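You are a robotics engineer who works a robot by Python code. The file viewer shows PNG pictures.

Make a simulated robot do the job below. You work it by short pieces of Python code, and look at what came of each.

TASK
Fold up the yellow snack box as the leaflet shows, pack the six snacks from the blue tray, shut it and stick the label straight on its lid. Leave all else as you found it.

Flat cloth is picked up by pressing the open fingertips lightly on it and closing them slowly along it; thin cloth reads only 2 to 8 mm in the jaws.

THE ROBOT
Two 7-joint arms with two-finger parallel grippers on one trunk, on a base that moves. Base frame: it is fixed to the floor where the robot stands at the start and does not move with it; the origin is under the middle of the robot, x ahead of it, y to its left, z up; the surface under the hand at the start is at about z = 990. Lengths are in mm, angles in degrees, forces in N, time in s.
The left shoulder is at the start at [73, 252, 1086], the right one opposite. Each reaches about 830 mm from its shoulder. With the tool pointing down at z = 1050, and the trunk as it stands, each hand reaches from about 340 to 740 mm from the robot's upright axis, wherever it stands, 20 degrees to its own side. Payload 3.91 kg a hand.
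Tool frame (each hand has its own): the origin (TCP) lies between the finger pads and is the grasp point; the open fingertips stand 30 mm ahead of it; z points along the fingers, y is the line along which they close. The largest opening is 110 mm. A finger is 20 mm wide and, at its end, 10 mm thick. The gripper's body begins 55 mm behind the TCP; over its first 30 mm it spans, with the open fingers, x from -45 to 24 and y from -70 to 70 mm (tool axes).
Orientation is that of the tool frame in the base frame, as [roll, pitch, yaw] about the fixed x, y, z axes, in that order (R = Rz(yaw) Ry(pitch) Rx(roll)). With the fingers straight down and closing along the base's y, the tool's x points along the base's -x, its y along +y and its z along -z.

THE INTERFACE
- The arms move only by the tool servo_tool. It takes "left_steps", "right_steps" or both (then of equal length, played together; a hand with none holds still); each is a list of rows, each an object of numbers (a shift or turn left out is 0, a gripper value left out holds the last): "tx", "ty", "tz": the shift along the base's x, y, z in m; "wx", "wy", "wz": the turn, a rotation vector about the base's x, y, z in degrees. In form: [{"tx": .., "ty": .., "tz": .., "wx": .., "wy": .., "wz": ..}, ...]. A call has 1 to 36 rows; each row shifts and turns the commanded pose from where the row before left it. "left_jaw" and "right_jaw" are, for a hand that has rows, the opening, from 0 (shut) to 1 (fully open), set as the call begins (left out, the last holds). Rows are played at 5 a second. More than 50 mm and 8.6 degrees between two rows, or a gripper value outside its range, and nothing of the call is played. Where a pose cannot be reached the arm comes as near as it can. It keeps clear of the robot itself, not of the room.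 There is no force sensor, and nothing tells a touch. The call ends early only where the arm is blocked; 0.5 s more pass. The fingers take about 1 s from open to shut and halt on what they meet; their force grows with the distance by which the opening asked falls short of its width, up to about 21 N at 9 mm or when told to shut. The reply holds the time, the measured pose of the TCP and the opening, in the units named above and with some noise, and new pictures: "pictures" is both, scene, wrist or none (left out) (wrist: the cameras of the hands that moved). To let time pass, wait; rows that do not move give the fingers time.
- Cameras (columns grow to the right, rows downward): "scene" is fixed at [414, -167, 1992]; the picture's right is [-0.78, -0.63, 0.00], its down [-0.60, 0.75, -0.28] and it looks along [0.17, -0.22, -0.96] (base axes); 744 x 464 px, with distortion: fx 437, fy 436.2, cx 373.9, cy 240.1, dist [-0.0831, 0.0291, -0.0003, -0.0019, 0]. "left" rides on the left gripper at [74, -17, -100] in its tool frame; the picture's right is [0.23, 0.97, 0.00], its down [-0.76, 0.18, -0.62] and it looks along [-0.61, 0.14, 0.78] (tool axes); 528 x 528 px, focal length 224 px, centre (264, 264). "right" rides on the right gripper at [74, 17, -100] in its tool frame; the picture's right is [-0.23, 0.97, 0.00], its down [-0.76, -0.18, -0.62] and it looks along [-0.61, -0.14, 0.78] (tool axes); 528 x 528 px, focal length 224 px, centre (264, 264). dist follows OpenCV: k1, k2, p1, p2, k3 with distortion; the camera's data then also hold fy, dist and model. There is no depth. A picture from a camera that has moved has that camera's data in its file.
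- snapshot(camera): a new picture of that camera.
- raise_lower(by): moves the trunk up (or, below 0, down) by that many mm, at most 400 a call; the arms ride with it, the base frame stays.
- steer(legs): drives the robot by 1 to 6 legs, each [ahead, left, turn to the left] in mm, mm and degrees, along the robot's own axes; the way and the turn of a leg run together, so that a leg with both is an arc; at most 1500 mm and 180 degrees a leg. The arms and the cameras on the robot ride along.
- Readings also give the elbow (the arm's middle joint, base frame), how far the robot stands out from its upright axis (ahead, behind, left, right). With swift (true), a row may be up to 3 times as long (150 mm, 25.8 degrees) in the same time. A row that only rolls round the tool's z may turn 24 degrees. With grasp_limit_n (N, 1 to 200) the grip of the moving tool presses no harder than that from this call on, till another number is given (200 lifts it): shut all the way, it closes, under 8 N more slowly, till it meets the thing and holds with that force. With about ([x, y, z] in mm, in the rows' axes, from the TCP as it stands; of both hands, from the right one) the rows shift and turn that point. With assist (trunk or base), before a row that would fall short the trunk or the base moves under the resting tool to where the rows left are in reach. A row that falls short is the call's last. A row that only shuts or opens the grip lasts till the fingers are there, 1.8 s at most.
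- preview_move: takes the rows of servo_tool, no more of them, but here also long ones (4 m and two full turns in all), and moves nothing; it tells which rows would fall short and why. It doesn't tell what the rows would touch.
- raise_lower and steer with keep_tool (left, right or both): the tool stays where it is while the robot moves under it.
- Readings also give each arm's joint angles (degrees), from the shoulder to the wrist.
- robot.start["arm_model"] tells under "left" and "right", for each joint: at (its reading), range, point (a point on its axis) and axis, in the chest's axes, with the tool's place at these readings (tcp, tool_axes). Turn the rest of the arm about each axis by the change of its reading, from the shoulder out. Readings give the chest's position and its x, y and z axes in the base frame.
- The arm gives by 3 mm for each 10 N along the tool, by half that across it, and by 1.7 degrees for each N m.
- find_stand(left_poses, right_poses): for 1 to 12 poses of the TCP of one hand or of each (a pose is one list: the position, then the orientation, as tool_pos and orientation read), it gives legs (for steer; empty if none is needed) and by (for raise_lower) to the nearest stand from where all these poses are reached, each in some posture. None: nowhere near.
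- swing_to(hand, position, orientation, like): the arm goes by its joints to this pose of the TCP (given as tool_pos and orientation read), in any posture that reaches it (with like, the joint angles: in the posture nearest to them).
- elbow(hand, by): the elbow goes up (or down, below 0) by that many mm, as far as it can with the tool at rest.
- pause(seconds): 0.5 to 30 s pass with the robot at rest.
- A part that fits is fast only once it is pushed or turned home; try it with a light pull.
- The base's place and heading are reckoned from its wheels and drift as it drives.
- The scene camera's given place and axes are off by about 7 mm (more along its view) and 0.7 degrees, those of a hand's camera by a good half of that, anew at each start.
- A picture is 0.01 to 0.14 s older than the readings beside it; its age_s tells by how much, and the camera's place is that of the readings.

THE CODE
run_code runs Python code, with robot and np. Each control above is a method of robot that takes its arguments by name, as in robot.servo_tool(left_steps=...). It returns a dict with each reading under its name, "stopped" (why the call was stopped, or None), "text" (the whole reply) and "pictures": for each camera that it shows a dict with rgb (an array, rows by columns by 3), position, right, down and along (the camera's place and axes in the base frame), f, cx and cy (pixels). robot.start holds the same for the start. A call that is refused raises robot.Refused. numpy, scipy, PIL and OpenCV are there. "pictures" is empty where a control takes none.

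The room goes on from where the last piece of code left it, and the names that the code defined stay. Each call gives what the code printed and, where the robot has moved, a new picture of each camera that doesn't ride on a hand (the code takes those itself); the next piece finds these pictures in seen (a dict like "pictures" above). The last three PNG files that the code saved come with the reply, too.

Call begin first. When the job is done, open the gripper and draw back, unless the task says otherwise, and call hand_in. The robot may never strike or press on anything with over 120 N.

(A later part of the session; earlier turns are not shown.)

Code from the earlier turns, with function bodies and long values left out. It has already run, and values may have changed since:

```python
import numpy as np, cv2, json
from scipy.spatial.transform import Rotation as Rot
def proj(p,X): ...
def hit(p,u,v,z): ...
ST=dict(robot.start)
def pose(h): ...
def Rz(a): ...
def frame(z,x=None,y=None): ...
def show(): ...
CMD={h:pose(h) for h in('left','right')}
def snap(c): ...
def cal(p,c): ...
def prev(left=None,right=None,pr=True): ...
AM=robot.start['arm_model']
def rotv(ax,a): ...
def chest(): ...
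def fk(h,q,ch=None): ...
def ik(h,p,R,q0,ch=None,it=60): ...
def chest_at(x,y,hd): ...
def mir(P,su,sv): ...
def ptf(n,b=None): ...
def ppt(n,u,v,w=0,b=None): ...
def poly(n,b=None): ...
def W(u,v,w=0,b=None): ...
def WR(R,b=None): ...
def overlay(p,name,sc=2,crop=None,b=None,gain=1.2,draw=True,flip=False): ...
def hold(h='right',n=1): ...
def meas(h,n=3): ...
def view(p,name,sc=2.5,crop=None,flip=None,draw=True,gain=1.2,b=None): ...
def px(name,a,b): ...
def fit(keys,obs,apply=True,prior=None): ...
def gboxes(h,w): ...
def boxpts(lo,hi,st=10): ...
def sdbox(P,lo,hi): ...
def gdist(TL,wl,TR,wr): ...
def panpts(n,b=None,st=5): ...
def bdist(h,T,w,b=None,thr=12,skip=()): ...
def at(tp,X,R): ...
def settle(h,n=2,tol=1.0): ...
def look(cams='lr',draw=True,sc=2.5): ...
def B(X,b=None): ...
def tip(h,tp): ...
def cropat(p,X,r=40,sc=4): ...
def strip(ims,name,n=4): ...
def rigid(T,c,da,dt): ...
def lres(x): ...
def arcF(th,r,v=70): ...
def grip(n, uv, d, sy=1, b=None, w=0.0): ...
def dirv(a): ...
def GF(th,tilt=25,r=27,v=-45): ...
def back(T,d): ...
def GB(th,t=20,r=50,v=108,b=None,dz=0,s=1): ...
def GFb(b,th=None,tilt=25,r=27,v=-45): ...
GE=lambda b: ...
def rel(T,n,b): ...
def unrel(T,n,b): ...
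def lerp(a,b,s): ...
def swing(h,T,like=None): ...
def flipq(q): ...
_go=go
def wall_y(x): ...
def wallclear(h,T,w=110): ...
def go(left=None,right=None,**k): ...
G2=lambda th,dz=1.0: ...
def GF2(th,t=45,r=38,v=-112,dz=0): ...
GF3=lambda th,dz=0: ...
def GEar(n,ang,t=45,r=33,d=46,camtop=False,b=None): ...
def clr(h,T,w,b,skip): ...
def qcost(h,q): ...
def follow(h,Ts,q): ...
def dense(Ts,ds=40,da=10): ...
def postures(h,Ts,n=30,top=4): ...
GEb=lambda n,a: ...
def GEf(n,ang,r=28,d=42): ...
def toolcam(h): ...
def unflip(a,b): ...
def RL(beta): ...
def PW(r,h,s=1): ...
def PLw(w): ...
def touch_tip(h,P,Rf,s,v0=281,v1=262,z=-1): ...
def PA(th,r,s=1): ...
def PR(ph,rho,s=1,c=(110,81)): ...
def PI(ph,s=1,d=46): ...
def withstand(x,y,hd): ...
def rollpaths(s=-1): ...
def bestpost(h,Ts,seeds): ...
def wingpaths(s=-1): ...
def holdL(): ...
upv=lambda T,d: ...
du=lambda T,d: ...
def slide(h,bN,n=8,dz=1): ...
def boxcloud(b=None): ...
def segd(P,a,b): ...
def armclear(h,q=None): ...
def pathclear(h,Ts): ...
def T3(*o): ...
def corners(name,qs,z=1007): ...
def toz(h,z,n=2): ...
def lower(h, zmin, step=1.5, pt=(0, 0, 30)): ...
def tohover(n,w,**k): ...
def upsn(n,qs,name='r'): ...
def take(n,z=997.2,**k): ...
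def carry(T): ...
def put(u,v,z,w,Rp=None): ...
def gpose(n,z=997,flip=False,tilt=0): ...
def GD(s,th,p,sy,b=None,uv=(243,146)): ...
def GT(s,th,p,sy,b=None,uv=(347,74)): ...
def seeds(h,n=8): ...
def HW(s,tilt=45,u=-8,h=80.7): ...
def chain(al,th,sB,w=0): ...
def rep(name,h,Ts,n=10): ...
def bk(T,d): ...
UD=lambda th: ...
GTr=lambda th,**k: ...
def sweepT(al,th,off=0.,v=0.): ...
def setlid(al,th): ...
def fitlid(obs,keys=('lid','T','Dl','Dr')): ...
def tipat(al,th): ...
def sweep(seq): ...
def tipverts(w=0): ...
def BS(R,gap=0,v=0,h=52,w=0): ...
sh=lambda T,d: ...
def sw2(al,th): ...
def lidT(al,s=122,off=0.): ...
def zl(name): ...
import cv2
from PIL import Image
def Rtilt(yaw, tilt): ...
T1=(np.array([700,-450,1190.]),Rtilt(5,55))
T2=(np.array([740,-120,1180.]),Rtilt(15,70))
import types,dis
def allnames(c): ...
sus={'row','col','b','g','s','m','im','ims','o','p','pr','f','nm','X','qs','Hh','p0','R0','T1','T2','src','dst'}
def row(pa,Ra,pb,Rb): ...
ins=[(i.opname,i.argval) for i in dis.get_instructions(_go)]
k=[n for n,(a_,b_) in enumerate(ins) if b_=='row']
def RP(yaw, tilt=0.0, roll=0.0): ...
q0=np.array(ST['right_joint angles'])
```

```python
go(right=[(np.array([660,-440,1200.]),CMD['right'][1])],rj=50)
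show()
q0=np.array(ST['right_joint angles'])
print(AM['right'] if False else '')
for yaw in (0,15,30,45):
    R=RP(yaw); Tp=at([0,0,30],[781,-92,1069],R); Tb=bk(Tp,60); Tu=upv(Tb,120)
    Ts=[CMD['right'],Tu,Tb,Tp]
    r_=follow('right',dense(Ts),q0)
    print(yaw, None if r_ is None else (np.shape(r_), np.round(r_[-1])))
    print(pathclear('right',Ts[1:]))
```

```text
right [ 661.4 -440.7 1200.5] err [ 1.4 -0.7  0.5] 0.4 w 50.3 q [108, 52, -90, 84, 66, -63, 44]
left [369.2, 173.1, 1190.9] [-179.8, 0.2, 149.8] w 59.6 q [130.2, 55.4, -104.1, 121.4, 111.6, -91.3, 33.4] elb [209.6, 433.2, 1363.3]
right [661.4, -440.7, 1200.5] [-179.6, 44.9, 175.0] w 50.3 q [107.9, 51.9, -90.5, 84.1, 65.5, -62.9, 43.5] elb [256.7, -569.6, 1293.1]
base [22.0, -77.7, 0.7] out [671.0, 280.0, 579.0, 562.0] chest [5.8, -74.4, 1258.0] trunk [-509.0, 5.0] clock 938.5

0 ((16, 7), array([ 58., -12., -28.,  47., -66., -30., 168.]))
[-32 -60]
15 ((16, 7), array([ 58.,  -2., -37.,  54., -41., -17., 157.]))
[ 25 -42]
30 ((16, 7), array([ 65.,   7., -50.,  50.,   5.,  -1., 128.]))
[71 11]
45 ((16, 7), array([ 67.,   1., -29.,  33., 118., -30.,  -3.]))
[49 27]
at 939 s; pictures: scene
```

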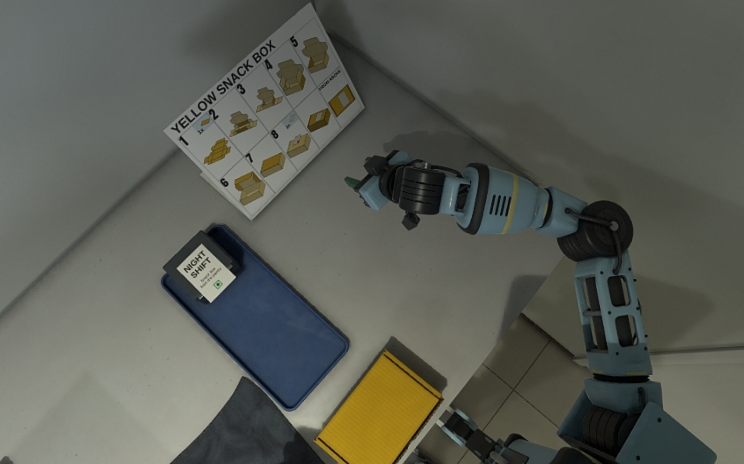

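```python
am=robot.start['arm_model']['right']
print(am.keys() if isinstance(am,dict) else type(am))
try:
    print([j['range'] for j in am['joints']])
except Exception as e: print(am)
r_=fk('right',q0); print(type(r_),len(r_)); print([np.round(x) for x in r_])
print(armclear('right',q0))
r_=ik('right',Tp[0],Tp[1],q0); print(r_)
```

```text
dict_keys(['at', 'range', 'point', 'axis', 'slides', 'tcp', 'tool_axes'])
{'at': [63.09, 137.04, -11.43, 125.14, 137.9, -88.82, 15.88], 'range': [[-66.0, 170.0], [-23.0, 147.0], [-147.0, 147.0], [2.0, 144.0], [-164.0, 164.0], [-115.0, 115.0], [-172.0, 172.0]], 'point': [[20.0, -182.0, 0.0], [20.0, -252.0, 0.0], [-45.2, -320.0, 33.1], [-180.3, -483.1, 134.6], [-104.3, -475.5, 203.4], [70.6, -418.3, 302.4], [98.7, -418.3, 255.2]], 'axis': [[0.0, -1.0, 0.0], [-0.4527, 0.0, -0.8917], [-0.6526, -0.6815, 0.3313], [-0.5059, 0.7173, 0.479], [0.8369, 0.2736, 0.4741], [0.2352, -0.9618, 0.1399], [0.5113, 0.0, -0.8594]], 'slides': [False, False, False, False, False, False, False], 'tcp': [167.7, -418.3, 139.2], 'tool_axes': [[-0.8594, 0.0, -0.5113], [-0.0001, 1.0, 0.0], [0.5113, 0.0, -0.8594]]}
<class 'tuple'> 4
[array([ 661., -440., 1201.]), array([[-1.,  0.,  1.],
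       [ 0.,  1., -0.],
       [-1., -0., -1.]]), array([[  27., -256., 1255.],
       [  28., -326., 1255.],
       [  89., -404., 1265.],
       [ 256., -568., 1293.],
       [ 354., -540., 1308.],
       [ 527., -427., 1335.],
       [ 566., -430., 1296.]]), array([[ 0., -1.,  0.],
       [ 0.,  0., -1.],
       [ 1., -1.,  0.],
       [-0.,  0.,  1.],
       [ 1.,  1.,  0.],
       [ 0., -1.,  0.],
       [ 1., -0., -1.]])]
(261, 298)
(array([ 67.89,   2.06, -33.51,  33.02, 123.55, -28.83,  -4.7 ]), np.float64(0.08094766640225672))
at 939 s; pictures: none, as the robot has not moved
```

```python
rng_=np.array(am['range'])
def sols(h,T,n=60,ch=None):
    out=[]
    for q in seeds(h,n):
        q_,e_=ik(h,T[0],T[1],np.array(q,float))
        if e_<1.0: out.append(q_)
    return out
for yaw in (15,25,35):
    R=RP(yaw); Tp=at([0,0,30],[781,-92,1069],R)
    L=sols('right',Tp,120)
    L=[(fk('right',q)[2][3],q) for q in L]
    L.sort(key=lambda t:-t[0][2])
    print('yaw',yaw,len(L))
    last=None
    for e,q in L[::max(1,len(L)//14)]:
        print(np.round(e),np.round(q).astype(int).tolist(),armclear('right',q))
```

```text
Traceback (most recent call last):
  File "code200", line 11, in <module>
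    L=sols('right',Tp,120)
  File "code200", line 5, in sols
    for q in seeds(h,n):
             ~~~~~^^^^^
  File "code148", line 12, in seeds
    return [out[i] for i in rng.choice(len(out),n,replace=False)]
                            ~~~~~~~~~~^^^^^^^^^^^^^^^^^^^^^^^^^^
ValueError: Cannot take a larger sample than population when replace is False
at 939 s; pictures: none, as the robot has not moved
```

```python
import time
def sols(h,T,n=60):
    rg=np.array(robot.start['arm_model'][h]['range']); out=[]
    for i in range(n):
        q=rg[:,0]+(rg[:,1]-rg[:,0])*(0.1+0.8*np.random.rand(7))
        q_,e_=ik(h,T[0],T[1],q)
        if e_<1.0: out.append(q_)
    return out
t0=time.time()
for yaw in (15,25,35):
    R=RP(yaw); Tp=at([0,0,30],[781,-92,1069],R)
    L=sols('right',Tp,100)
    L=[(fk('right',q)[2][3],q) for q in L]
    L.sort(key=lambda t:-t[0][2])
    print('yaw',yaw,len(L),time.time()-t0)
    for e,q in L[::max(1,len(L)//16)]:
        print(np.round(e),np.round(q).astype(int).tolist(),armclear('right',q))
```

```text
yaw 15 79 2.3571648597717285
[ 360. -288. 1249.] [102, -3, -147, 54, -11, -45, -116] (131, 31)
[ 360. -319. 1221.] [96, 3, -128, 54, -19, -43, -129] (123, 24)
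[ 349. -344. 1166.] [84, 9, -99, 54, -31, -37, -149] (102, 7)
[ 345. -345. 1150.] [80, 9, -92, 54, 147, 35, 26] (95, 2)
[ 337. -344. 1130.] [76, 9, -81, 54, -37, -32, -162] (85, -5)
[ 332. -341. 1118.] [73, 8, -75, 54, -38, -30, -167] (78, -10)
[ 328. -339. 1110.] [71, 7, -71, 54, -39, -29, -170] (73, -13)
[ 326. -337. 1105.] [70, 7, -68, 54, -40, -28, -172] (70, -15)
[ 306. -311. 1070.] [61, 2, -46, 54, -42, -20, 167] (40, -34)
[ 264. -199. 1056.] [53, -23, 9, 53, -156, 11, -137] (-56, -60)
[ 264. -199. 1056.] [53, -23, 9, 54, 23, -11, 45] (-56, -60)
[ 293. -287. 1055.] [57, -4, -32, 54, 141, 16, -30] (16, -47)
[ 266. -206. 1053.] [53, -21, 6, 54, 18, -10, 54] (-56, -59)
[ 266. -208. 1053.] [53, -21, 5, 54, -164, 10, -124] (-56, -59)
[ 267. -213. 1051.] [53, -20, 2, 54, 12, -10, 62] (-53, -59)
[ 285. -270. 1050.] [55, -7, -24, 54, 146, 13, -44] (-1, -56)
[ 270. -225. 1048.] [53, -17, -3, 54, 1, -10, 80] (-45, -60)
[ 280. -256. 1047.] [54, -10, -17, 54, -26, -11, 121] (-15, -59)
[ 277. -249. 1047.] [53, -12, -14, 54, -21, -11, 113] (-22, -59)
[ 277. -247. 1047.] [53, -12, -14, 54, -20, -10, 111] (-23, -60)
yaw 25 72 5.966896057128906
[ 362. -321. 1238.] [99, 3, -140, 52, -33, -38, -106] (137, 39)
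[ 350. -361. 1173.] [85, 11, -102, 52, -47, -26, -131] (120, 29)
[ 337. -362. 1133.] [76, 12, -81, 52, -51, -19, -148] (102, 18)
[ 326. -354. 1107.] [70, 10, -67, 52, -49, -14, -163] (87, 10)
[ 315. -339. 1084.] [64, 7, -52, 52, -38, -9, 172] (69, 0)
[ 311. -334. 1078.] [63, 6, -48, 52, -31, -8, 161] (63, -4)
[ 307. -326. 1071.] [61, 4, -43, 52, -17, -7, 141] (54, -8)
[ 303. -318. 1065.] [60, 2, -38, 52, 0, -6, 120] (46, -12)
[ 274. -203. 1065.] [56, -23, 19, 52, -131, 25, -167] (-63, -60)
[ 273. -203. 1065.] [56, -23, 19, 52, 48, -25, 14] (-63, -59)
[ 274. -204. 1064.] [55, -23, 18, 52, 48, -25, 14] (-62, -58)
[ 300. -311. 1062.] [59, 1, -34, 52, 13, -7, 103] (40, -16)
[ 298. -307. 1060.] [58, 0, -32, 52, -161, 7, -85] (36, -18)
[ 297. -303. 1058.] [58, -1, -30, 52, 25, -7, 86] (32, -20)
[ 295. -299. 1056.] [57, -2, -28, 52, 31, -8, 79] (28, -22)
[ 292. -292. 1054.] [56, -3, -24, 52, -143, 9, -111] (21, -26)
[ 279. -242. 1051.] [54, -14, -1, 52, -129, 18, -149] (-29, -52)
[ 286. -270. 1050.] [55, -8, -14, 52, 48, -12, 47] (-1, -37)
yaw 35 71 9.45690369606018
[ 361. -321. 1235.] [99, 2, -147, 47, -55, -37, -80] (135, 54)
[ 361. -321. 1235.] [99, 2, -147, 46, -55, -37, -80] (135, 54)
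[ 340. -209. 1235.] [99, -23, 147, 47, -13, -53, -48] (99, 32)
[ 356. -354. 1199.] [91, 10, -119, 46, -73, -27, -90] (131, 52)
[ 343. -367. 1153.] [80, 13, -90, 47, 83, 15, 87] (115, 44)
[ 335. -363. 1128.] [74, 12, -74, 46, -122, -9, -82] (102, 38)
[ 331. -360. 1118.] [72, 11, -68, 46, 40, 7, 110] (96, 34)
[ 328. -356. 1111.] [70, 10, -63, 46, -162, -6, -53] (90, 31)
[ 324. -351. 1103.] [68, 9, -57, 46, -11, 6, 151] (83, 28)
[ 323. -349. 1100.] [68, 9, -55, 46, -20, 6, 159] (81, 26)
[ 322. -347. 1097.] [67, 8, -53, 46, 149, -6, -13] (78, 25)
[ 293. -209. 1088.] [62, -23, 34, 46, 49, -40, 1] (-47, -49)
[ 316. -337. 1087.] [64, 6, -44, 47, 121, -9, 8] (67, 19)
[ 314. -331. 1082.] [63, 5, -40, 46, 112, -11, 12] (60, 15)
[ 292. -226. 1077.] [60, -19, 22, 46, 57, -36, 6] (-45, -43)
[ 308. -316. 1073.] [61, 1, -30, 47, -83, 15, -162] (45, 7)
[ 305. -307. 1070.] [60, -1, -24, 46, 91, -17, 18] (36, 2)
[ 296. -265. 1065.] [58, -10, -1, 46, 72, -28, 14] (-7, -22)
at 939 s; pictures: none, as the robot has not moved
```

```python
R=RP(28); Tp=at([0,0,30],[781,-92,1069],R); Tb=bk(Tp,70); Tu=upv(Tb,110)
qp,e_=ik('right',Tp[0],Tp[1],np.array([95,6,-128,50,-45,-34,-100.])); print(np.round(qp),e_,np.round(fk('right',qp)[2][3]),armclear('right',qp))
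qb,e_=ik('right',Tb[0],Tb[1],qp); print(np.round(qb),e_,np.round(fk('right',qb)[2][3]),armclear('right',qb))
qu,e_=ik('right',Tu[0],Tu[1],qb); print(np.round(qu),e_,np.round(fk('right',qu)[2][3]),armclear('right',qu))
q0=np.array(ST['right_joint angles'])
for t in np.linspace(0,1,9):
    q=q0+(qu-q0)*t; r_=fk('right',q); print(np.round(r_[0]),np.round(r_[1][:,2],2),np.round(r_[2][3]),np.round(r_[2][5]))
```

```text
[  96.    7. -129.   51.  -45.  -33. -106.] 0.01347005703745933 [ 360. -340. 1220.] (135, 42)
[ 101.   19. -130.   77.  -39.  -44. -119.] 0.032424075317575296 [ 351. -410. 1249.] (188, 31)
[ 115.   22. -130.   85.  -27.  -38. -125.] 0.006058794582561923 [ 339. -426. 1325.] (227, 88)
[ 661. -440. 1201.] [ 0.7  -0.07 -0.71] [ 256. -568. 1293.] [ 527. -427. 1335.]
[ 683. -423. 1200.] [ 0.78 -0.15 -0.61] [ 271. -552. 1296.] [ 535. -394. 1316.]
[ 702. -399. 1204.] [ 0.85 -0.19 -0.48] [ 284. -536. 1300.] [ 540. -363. 1296.]
[ 717. -367. 1209.] [ 0.92 -0.18 -0.35] [ 297. -519. 1304.] [ 542. -333. 1276.]
[ 726. -328. 1213.] [ 0.97 -0.11 -0.22] [ 308. -501. 1308.] [ 542. -307. 1255.]
[ 728. -282. 1214.] [ 0.99  0.   -0.11] [ 317. -483. 1312.] [ 539. -282. 1236.]
[ 723. -234. 1210.] [ 0.99  0.15 -0.03] [ 326. -464. 1317.] [ 536. -261. 1216.]
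[ 711. -185. 1198.] [0.95 0.31 0.01] [ 333. -445. 1321.] [ 531. -243. 1197.]
[ 693. -139. 1179.] [ 0.88  0.47 -0.  ] [ 339. -426. 1325.] [ 525. -228. 1179.]
at 939 s; pictures: none, as the robot has not moved
```

```python
swing('right',Tu,like=[float(x) for x in qu])
show()
look('r',draw=False)
view(seen['scene'] if False else cal(snap('scene'),'scene'),'s',sc=2,draw=False)
```

```text
None [692.8, -139.2, 1178.6] [114.2, 21.9, -129.2, 85.1, -27.0, -38.8, -126.2] [338.0, -428.2, 1325.0]
left [369.4, 172.9, 1191.1] [-179.8, 0.2, 149.8] w 59.6 q [130.1, 55.4, -104.1, 121.4, 111.6, -91.3, 33.4] elb [209.6, 432.5, 1359.6]
right [692.6, -137.4, 1178.9] [90.0, -0.4, 118.3] w 50.3 q [112.9, 23.0, -126.6, 85.0, -27.3, -37.4, -127.9] elb [341.4, -432.3, 1316.9]
base [22.1, -77.7, 0.7] out [705.0, 280.0, 579.0, 440.0] chest [6.0, -74.6, 1258.1] trunk [-509.0, 5.0] clock 943.7
at 944 s; pictures: scene, r.png, s.png
```

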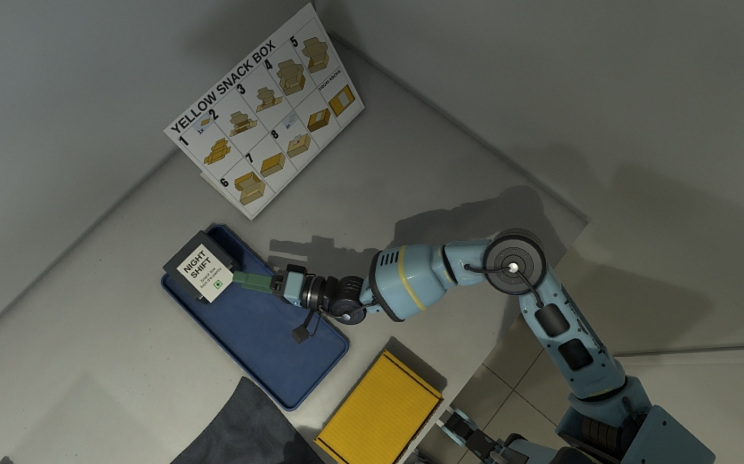

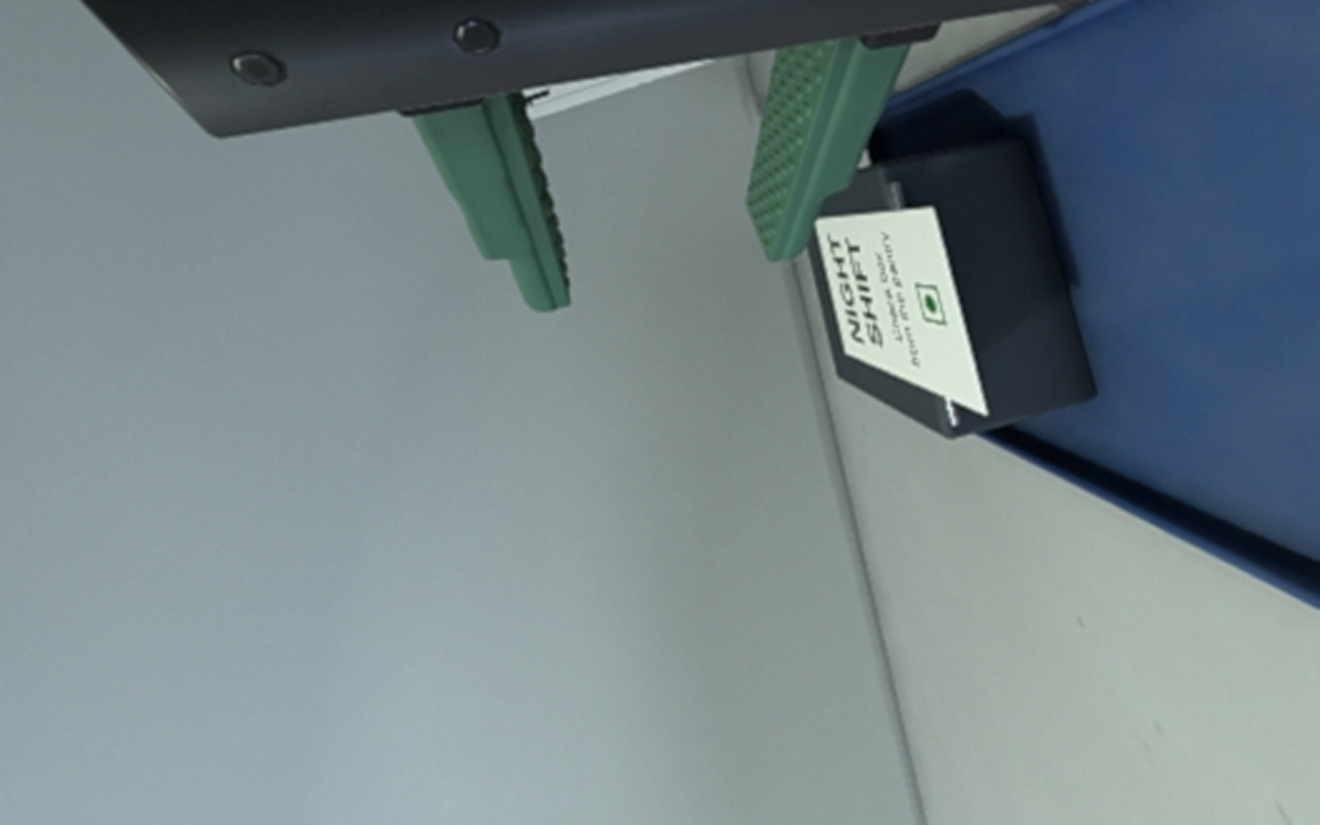

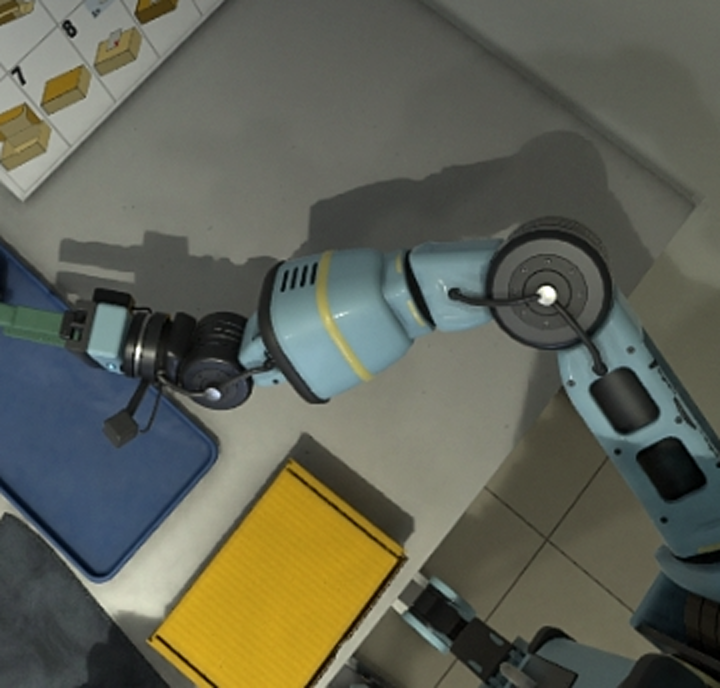

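```python
def avgsnap(c,n=3):
    ps=[cal(snap(c),c) for i in range(n)]
    p=dict(ps[-1]); p['rgb']=np.mean([np.asarray(x['rgb'],float) for x in ps],0).round().astype(np.uint8)
    for k in ('position','right','down','along'): p[k]=np.mean([np.array(x[k],float) for x in ps],0)
    return p
LV=[avgsnap('right')]
R=RP(28)
go(right=[(np.array([735,-150,1150.]),RP(28,20))],rj=80); hold('right',2)
LV.append(avgsnap('right'))
go(right=[(np.array([700,-150,1105.]),RP(28,0))]); hold('right',2)
LV.append(avgsnap('right'))
show()
for i,p in enumerate(LV): view(p,'t%d'%i,draw=False)
```

```text
right [ 736.2 -148.7 1148.9] err [ 1.2  1.3 -1.1] 0.8 w 80.3 q [118, 14, -137, 69, -5, -12, -133]
right [ 701.4 -149.7 1105.1] err [1.4 0.3 0.1] 0.5 w 80.3 q [98, 25, -117, 78, -39, -35, -129]
left [369.3, 172.9, 1191.0] [-179.8, 0.2, 149.8] w 59.6 q [129.9, 55.3, -104.2, 121.3, 111.5, -91.2, 33.3] elb [205.9, 435.8, 1361.1]
right [701.4, -149.5, 1104.8] [90.3, -0.3, 118.2] w 80.3 q [98.0, 24.8, -117.2, 78.1, -38.6, -35.1, -129.4] elb [342.8, -439.0, 1240.2]
base [22.1, -77.7, 0.7] out [713.0, 280.0, 579.0, 448.0] chest [5.2, -75.6, 1258.8] trunk [-509.0, 5.0] clock 946.8
at 947 s; pictures: scene, t0.png, t1.png, t2.png
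```

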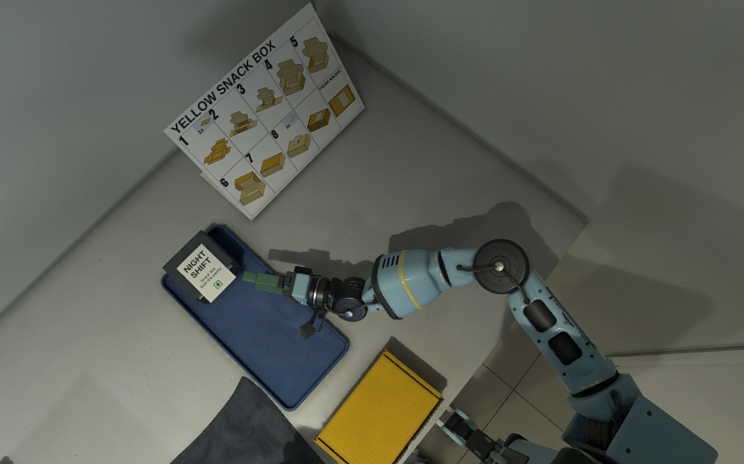

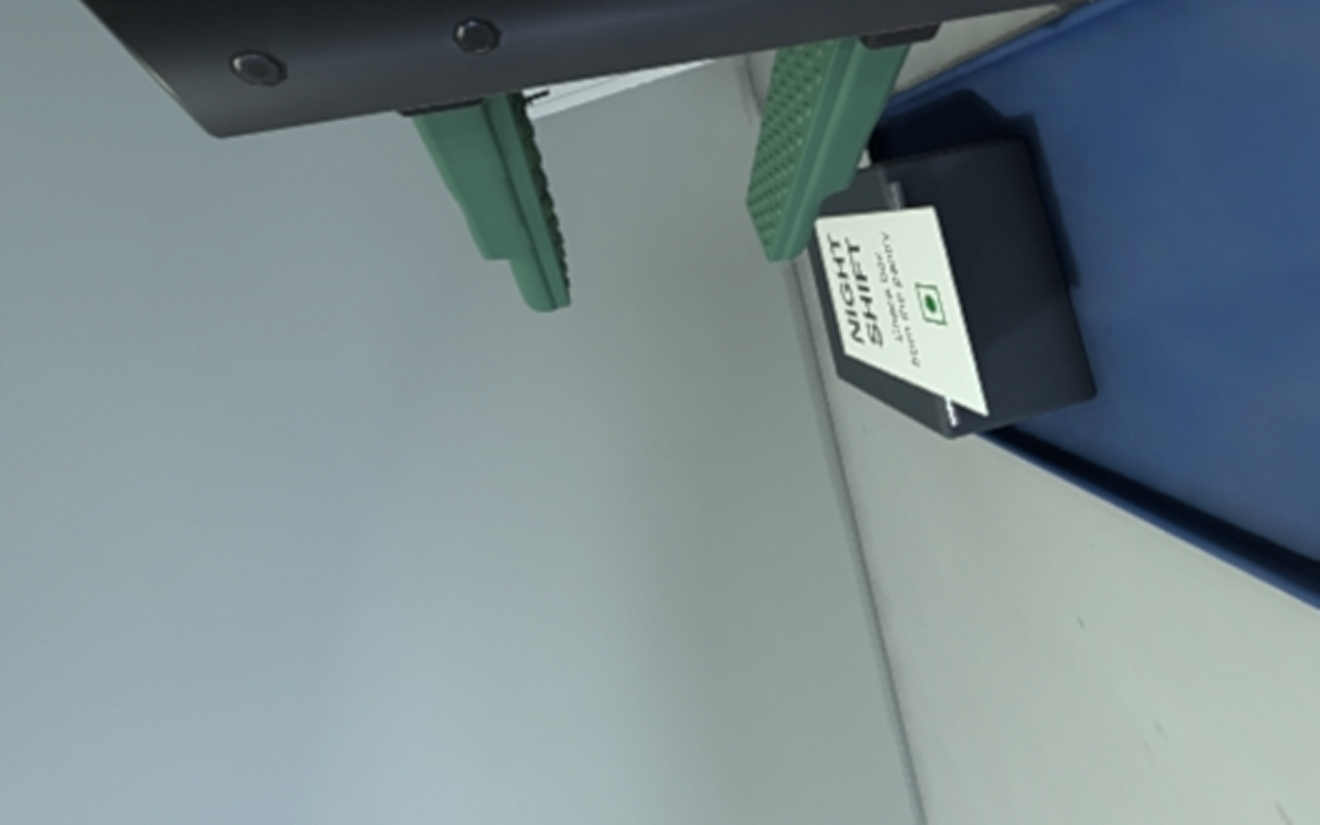

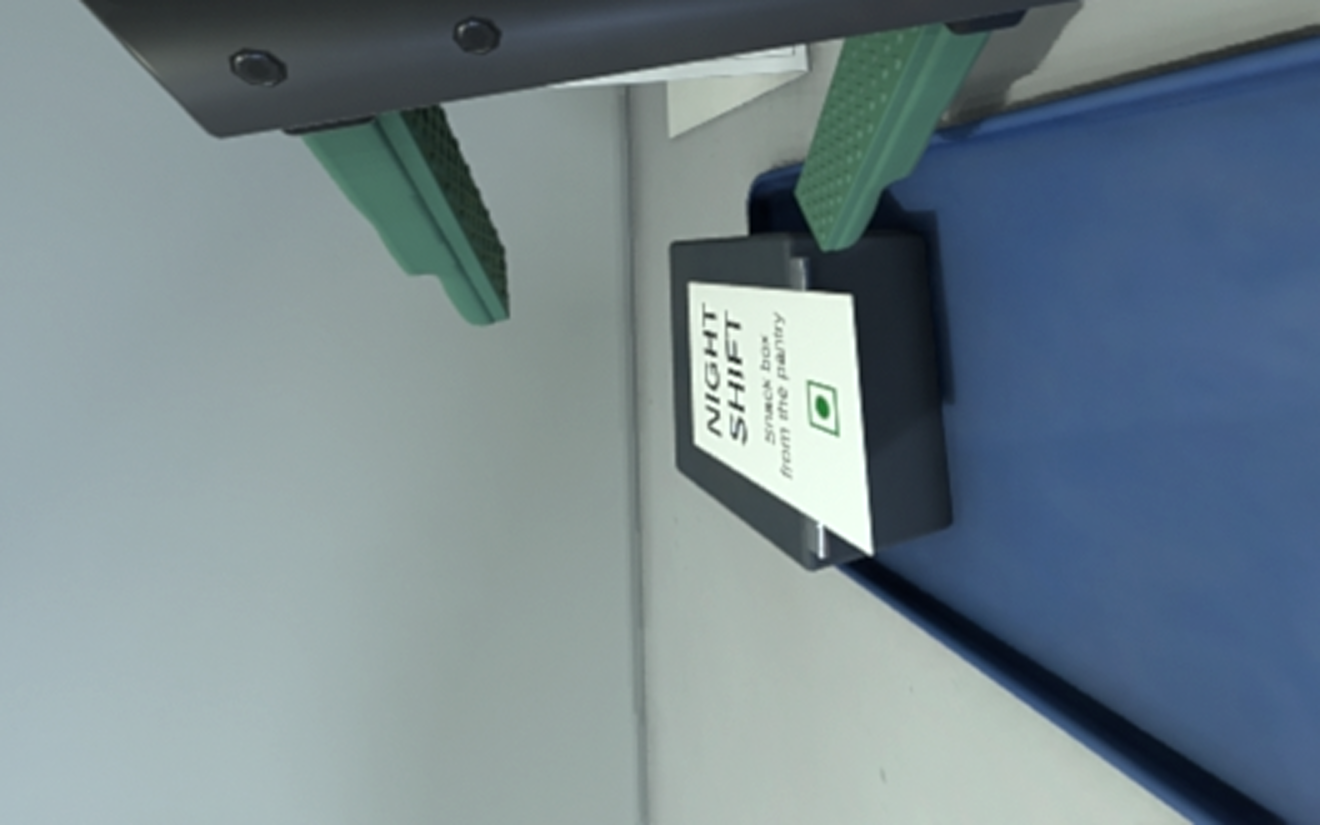

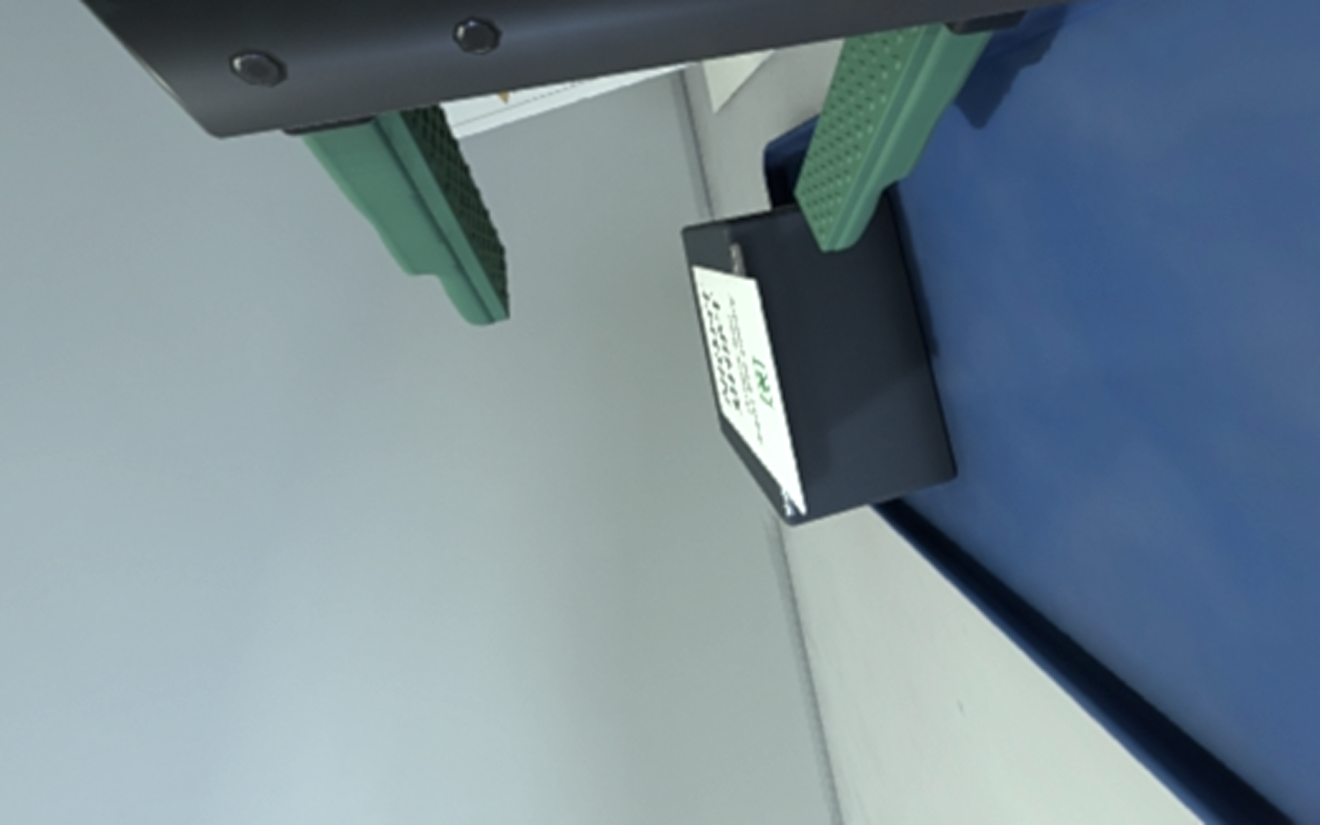

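```python
obs={'nearR':[(934,206),(853,294),(756,280)],'nearL':[(988,415),(873,556),(805,514)],'farR':[(815,219),(688,282),(693,266)],'farL':[(844,352),(694,444),(724,417)],
 'barR':[(899,181),(803,256),(739,243)],'barL':[(955,426),(825,558),(793,516)],'blkTopL':[(951,437),(813,571),(793,526)],'blkBotL':[(1097,396),(952,526),(957,476)]}
LP={}
for k,v in obs.items():
    X,res=T3(*[('t%d'%i,q) for i,q in enumerate(v)]); LP[k]=X; print(k,np.round(X,1),np.round(res,1))
for a_,b_ in (('nearR','nearL'),('farR','farL'),('nearR','farR'),('nearL','farL')):
    d=LP[b_]-LP[a_]; print(a_,b_,np.round(np.linalg.norm(d),1),np.round(np.degrees(np.arctan2(d[1],d[0])),1))
for i in range(2):
    print([np.round(hit(*px('t%d'%i,*obs[k][i]),1069),1).tolist() for k in ('nearR','nearL','farL','farR')])
```

```text
nearR [ 770.1 -122.7 1069.6] 0.6
nearL [ 775.1  -46.5 1069.5] 0.8
farR [ 886.2 -129.3 1068.8] 0.3
farL [ 890.5  -52.  1069. ] 1.6
barR [ 798.4 -136.2 1064.6] 0.6
barL [ 802.   -35.2 1066.9] 1.1
blkTopL [ 810.9  -27.9 1065.4] 0.8
blkBotL [810.3 -28.4 995.4] 0.7
nearR nearL 76.4 86.2
farR farL 77.4 86.8
nearR farR 116.2 -3.2
nearL farL 115.4 -2.7
[[772.0, -122.7, 1069.0], [776.7, -45.5, 1069.0], [893.7, -52.7, 1069.0], [885.9, -129.1, 1069.0]]
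[[770.3, -122.9, 1069.0], [775.1, -46.3, 1069.0], [889.4, -53.0, 1069.0], [885.4, -129.6, 1069.0]]
at 947 s; pictures: none, as the robot has not moved
```

```python
la=-3.3
ea=Rz(la)@np.array([1.,0,0]); eb=Rz(la)@np.array([0,1.,0])
Ln=(LP['nearR']+LP['nearL'])/2
R=RP(27)
Tp=at([0,0,30],Ln+ea*14+np.array([0,0,1.0]),R); Tb=bk(Tp,35)
print(np.round(Tp[0],1),np.round(Tb[0],1), pathclear('right',[Tb,Tp]))
go(right=[upv(Tb,15),Tb],rj=26,ds=12); settle('right',2)
show(); print(armclear('right',np.array(ST['right_joint angles'])))
p=avgsnap('right'); view(p,'r',draw=False); LV.append(p)
```

```text
[ 759.9  -99.  1070.6] [ 728.7 -114.9 1070.6] [118  34]
right [ 728.7 -113.6 1071.2] err [0.  1.3 0.6] 0.4 w 25.9 q [92, 15, -115, 63, -43, -33, -125]
right settled err [-0.29 -1.97 -1.85] 0.17
left [369.3, 172.9, 1191.0] [-179.8, 0.2, 149.8] w 59.6 q [129.9, 55.3, -104.2, 121.3, 111.5, -91.1, 33.3] elb [205.9, 435.8, 1361.1]
right [728.4, -116.9, 1068.7] [90.1, -0.1, 116.9] w 25.9 q [91.4, 15.4, -115.1, 62.9, -43.0, -33.6, -125.2] elb [353.6, -386.0, 1206.0]
base [22.1, -77.7, 0.7] out [742.0, 280.0, 579.0, 395.0] chest [5.3, -75.6, 1258.8] trunk [-509.0, 5.0] clock 949.6
(156, 35)
at 950 s; pictures: scene, r.png
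```

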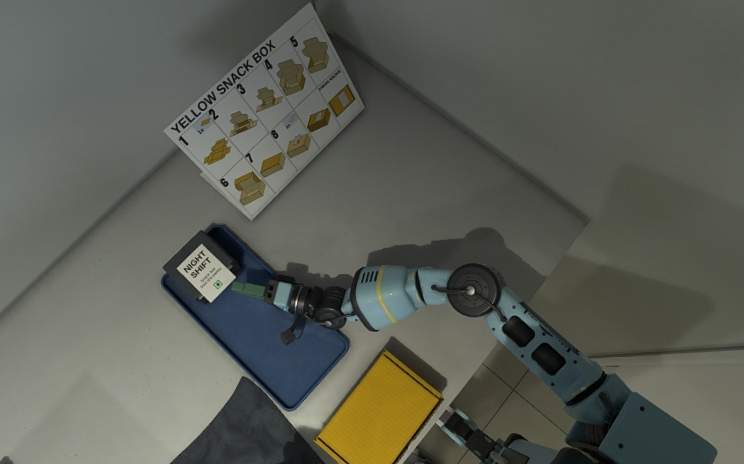

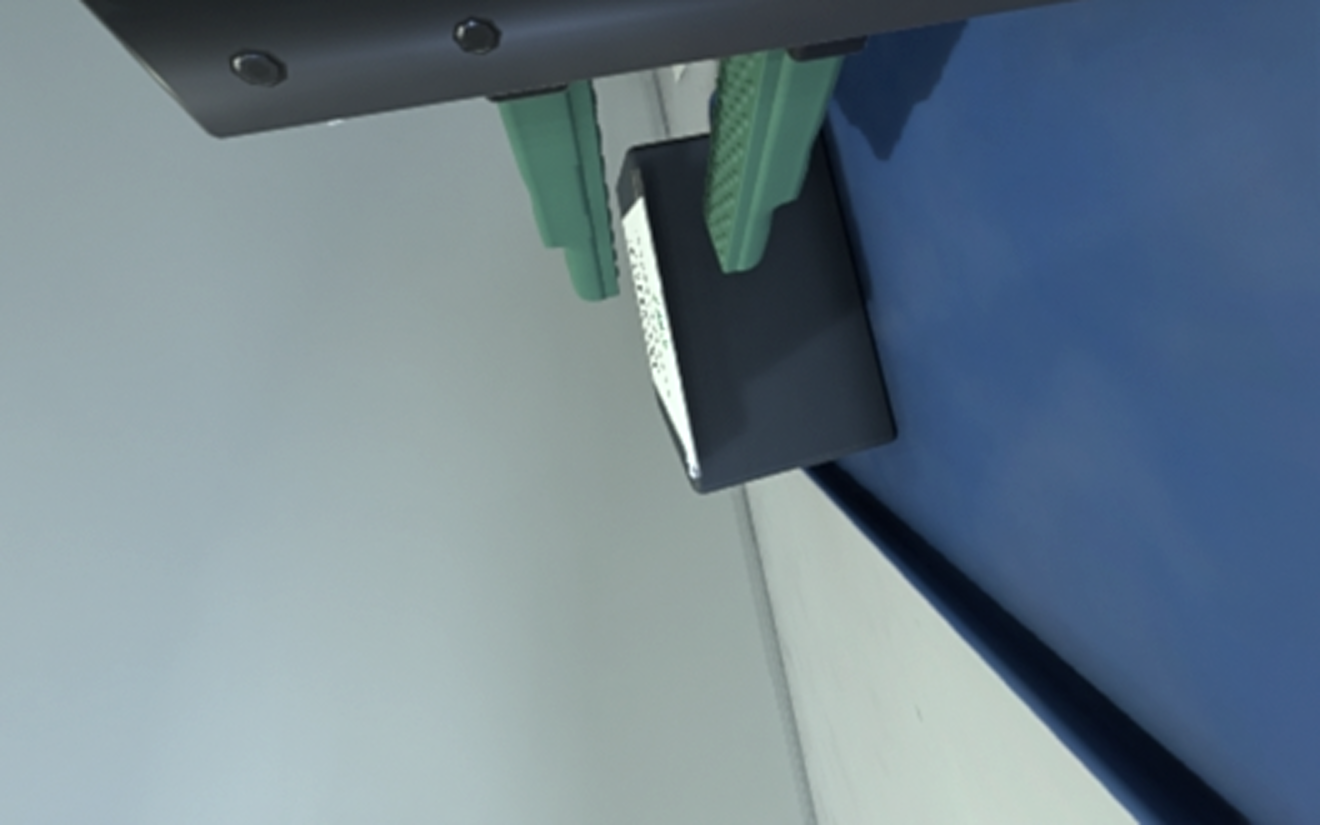

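```python
def mark(p,name,pts,sc=5,crop=None,lines=()):
    im=np.asarray(p['rgb'])[::-1,::-1].copy() if True else None
    x0,y0,x1,y1=crop
    im=cv2.resize(im[y0:y1,x0:x1],None,fx=sc,fy=sc,interpolation=cv2.INTER_CUBIC)
    im=np.clip(im*1.2,0,255).astype(np.uint8)
    def q(X):
        u,v=np.array(proj(p,np.array(X,float))).ravel()[:2]
        return (int(round((527-u-x0+.5)*sc-.5)),int(round((527-v-y0+.5)*sc-.5)))
    for X in pts: cv2.circle(im,q(X),4,(255,0,0),1)
    for A,B_ in lines: cv2.line(im,q(A),q(B_),(255,0,255),1)
    Image.fromarray(im).save(name+'.png')
print(proj(p,LP['nearR']), px('r',642,197)[1:], proj(p,LP['nearL']), px('r',697,470)[1:])
def fpts(h):
    w=ST[h+'_width']/2
    return [tip(h,[sx*10,sy*w,30]) for sx in (-1,1) for sy in (-1,1)]
mark(p,'m',[LP[k] for k in LP]+fpts('right'),sc=5,crop=(190,30,400,220))
```

```text
[270.6  252.91] (270.5, 250.5) [248.86 144.02] (248.5, 141.3)
at 950 s; pictures: m.png
```

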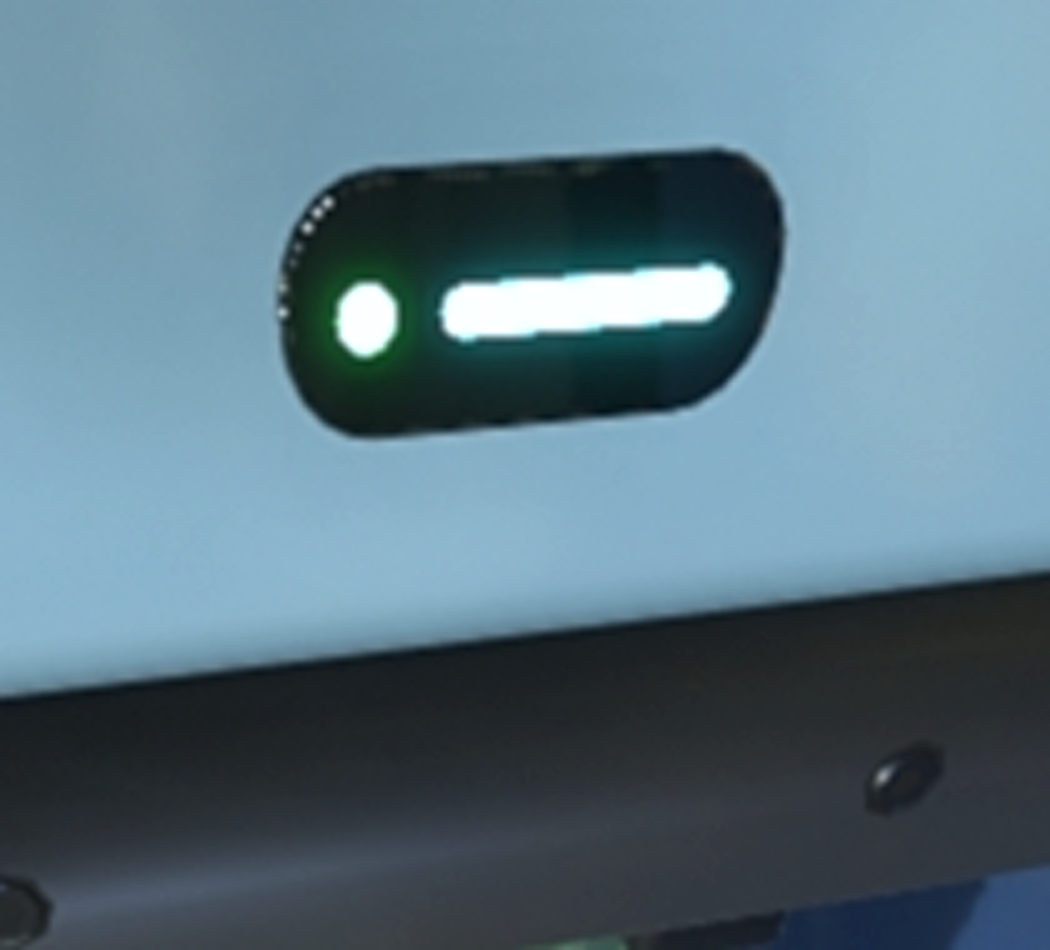

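```python
print(CMD['right'][0])
go(right=[Tp],ds=7); hold('right',2)
show()
p=avgsnap('right')
mark(p,'m',[LP[k] for k in LP]+fpts('right'),sc=5,crop=(190,208,400,420))
```

```text
[ 728.69 -114.93 1070.55]
right [ 759.9  -98.2 1069.6] err [ 0.   0.8 -1. ] 0.2 w 25.9 q [89, 8, -113, 48, -51, -27, -116]
left [369.4, 173.0, 1191.0] [-179.8, 0.2, 149.8] w 59.6 q [129.9, 55.3, -104.2, 121.3, 111.5, -91.2, 33.3] elb [205.9, 435.8, 1361.1]
right [759.7, -98.6, 1069.5] [90.1, -0.1, 116.9] w 25.9 q [88.9, 8.1, -113.1, 47.8, -50.5, -27.4, -116.7] elb [351.8, -343.0, 1190.4]
base [22.1, -77.7, 0.7] out [772.0, 280.0, 579.0, 351.0] chest [5.3, -75.6, 1258.8] trunk [-509.0, 5.0] clock 951.5
at 952 s; pictures: scene, m.png
```

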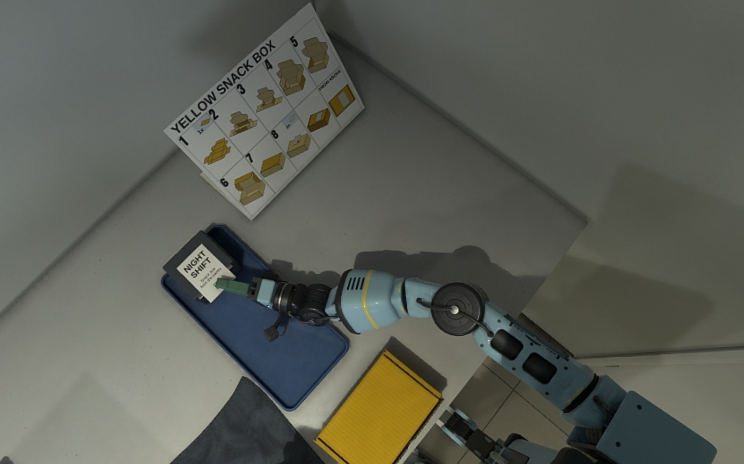

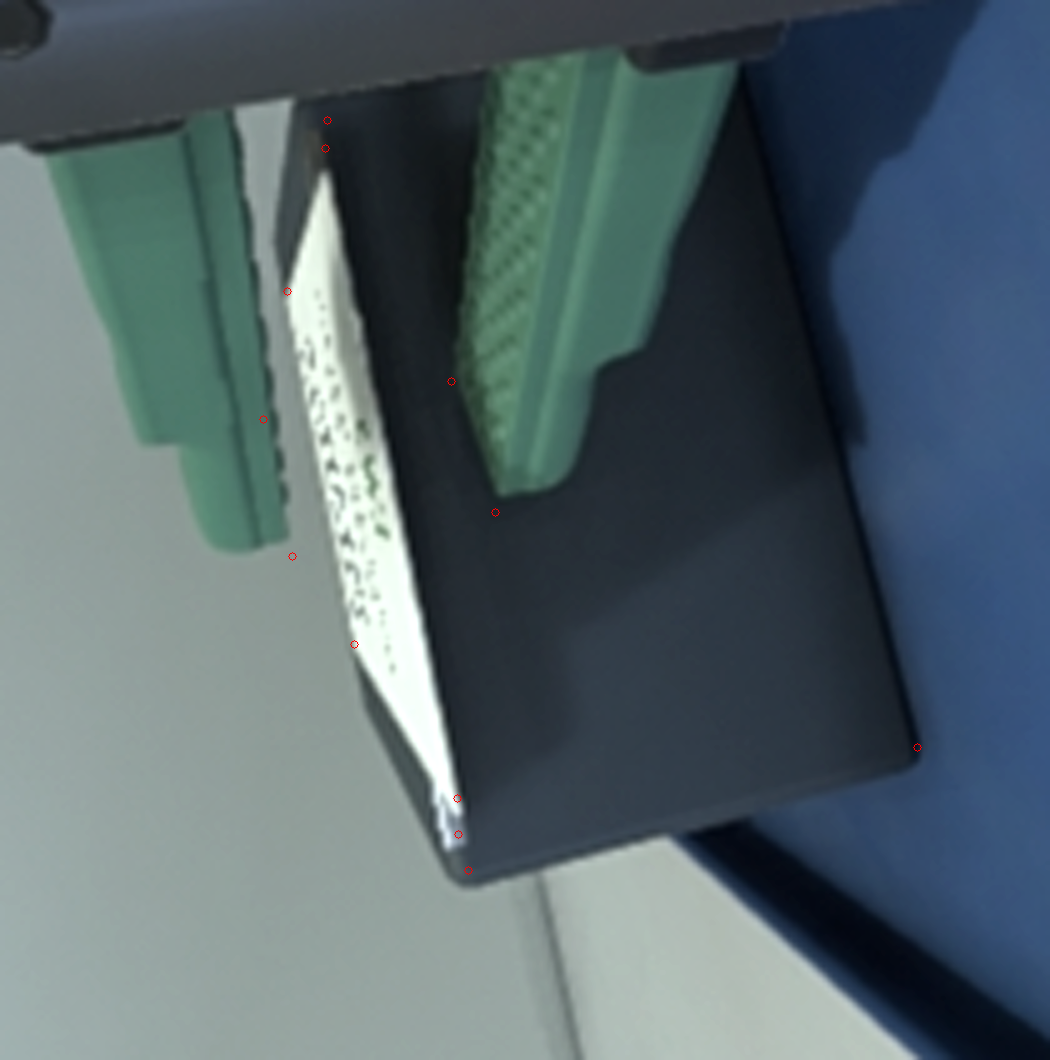

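```python
go(right=[CMD['right']],rj=10); hold('right',2)
go(right=[CMD['right']],rj=0); hold('right',4)
show()
p=avgsnap('right')
mark(p,'m',[LP[k] for k in LP]+fpts('right'),sc=5,crop=(190,208,400,420))
ps=avgsnap('scene')
Image.fromarray(cv2.resize(ps['rgb'][210:330,150:290],None,fx=7,fy=7,interpolation=cv2.INTER_CUBIC)).save('s.png')
```

```text
right [ 759.8  -98.7 1069.6] err [-0.1  0.3 -1. ] 0.2 w 9.8 q [89, 8, -113, 48, -50, -27, -117]
right [ 758.9  -99.6 1070.1] err [-1.  -0.6 -0.5] 0.1 w 0.1 q [89, 8, -113, 48, -51, -27, -117]
left [369.1, 172.9, 1190.9] [-179.8, 0.2, 149.8] w 59.6 q [129.9, 55.3, -104.2, 121.3, 111.5, -91.1, 33.3] elb [205.9, 435.8, 1361.1]
right [758.8, -99.6, 1070.0] [89.8, -0.1, 116.9] w 0.1 q [88.9, 8.1, -113.1, 47.8, -50.6, -27.4, -116.7] elb [353.7, -343.6, 1187.4]
base [22.1, -77.7, 0.7] out [772.0, 280.0, 578.0, 351.0] chest [5.0, -75.6, 1258.9] trunk [-509.0, 5.0] clock 954.1
at 954 s; pictures: scene, m.png, s.png
```

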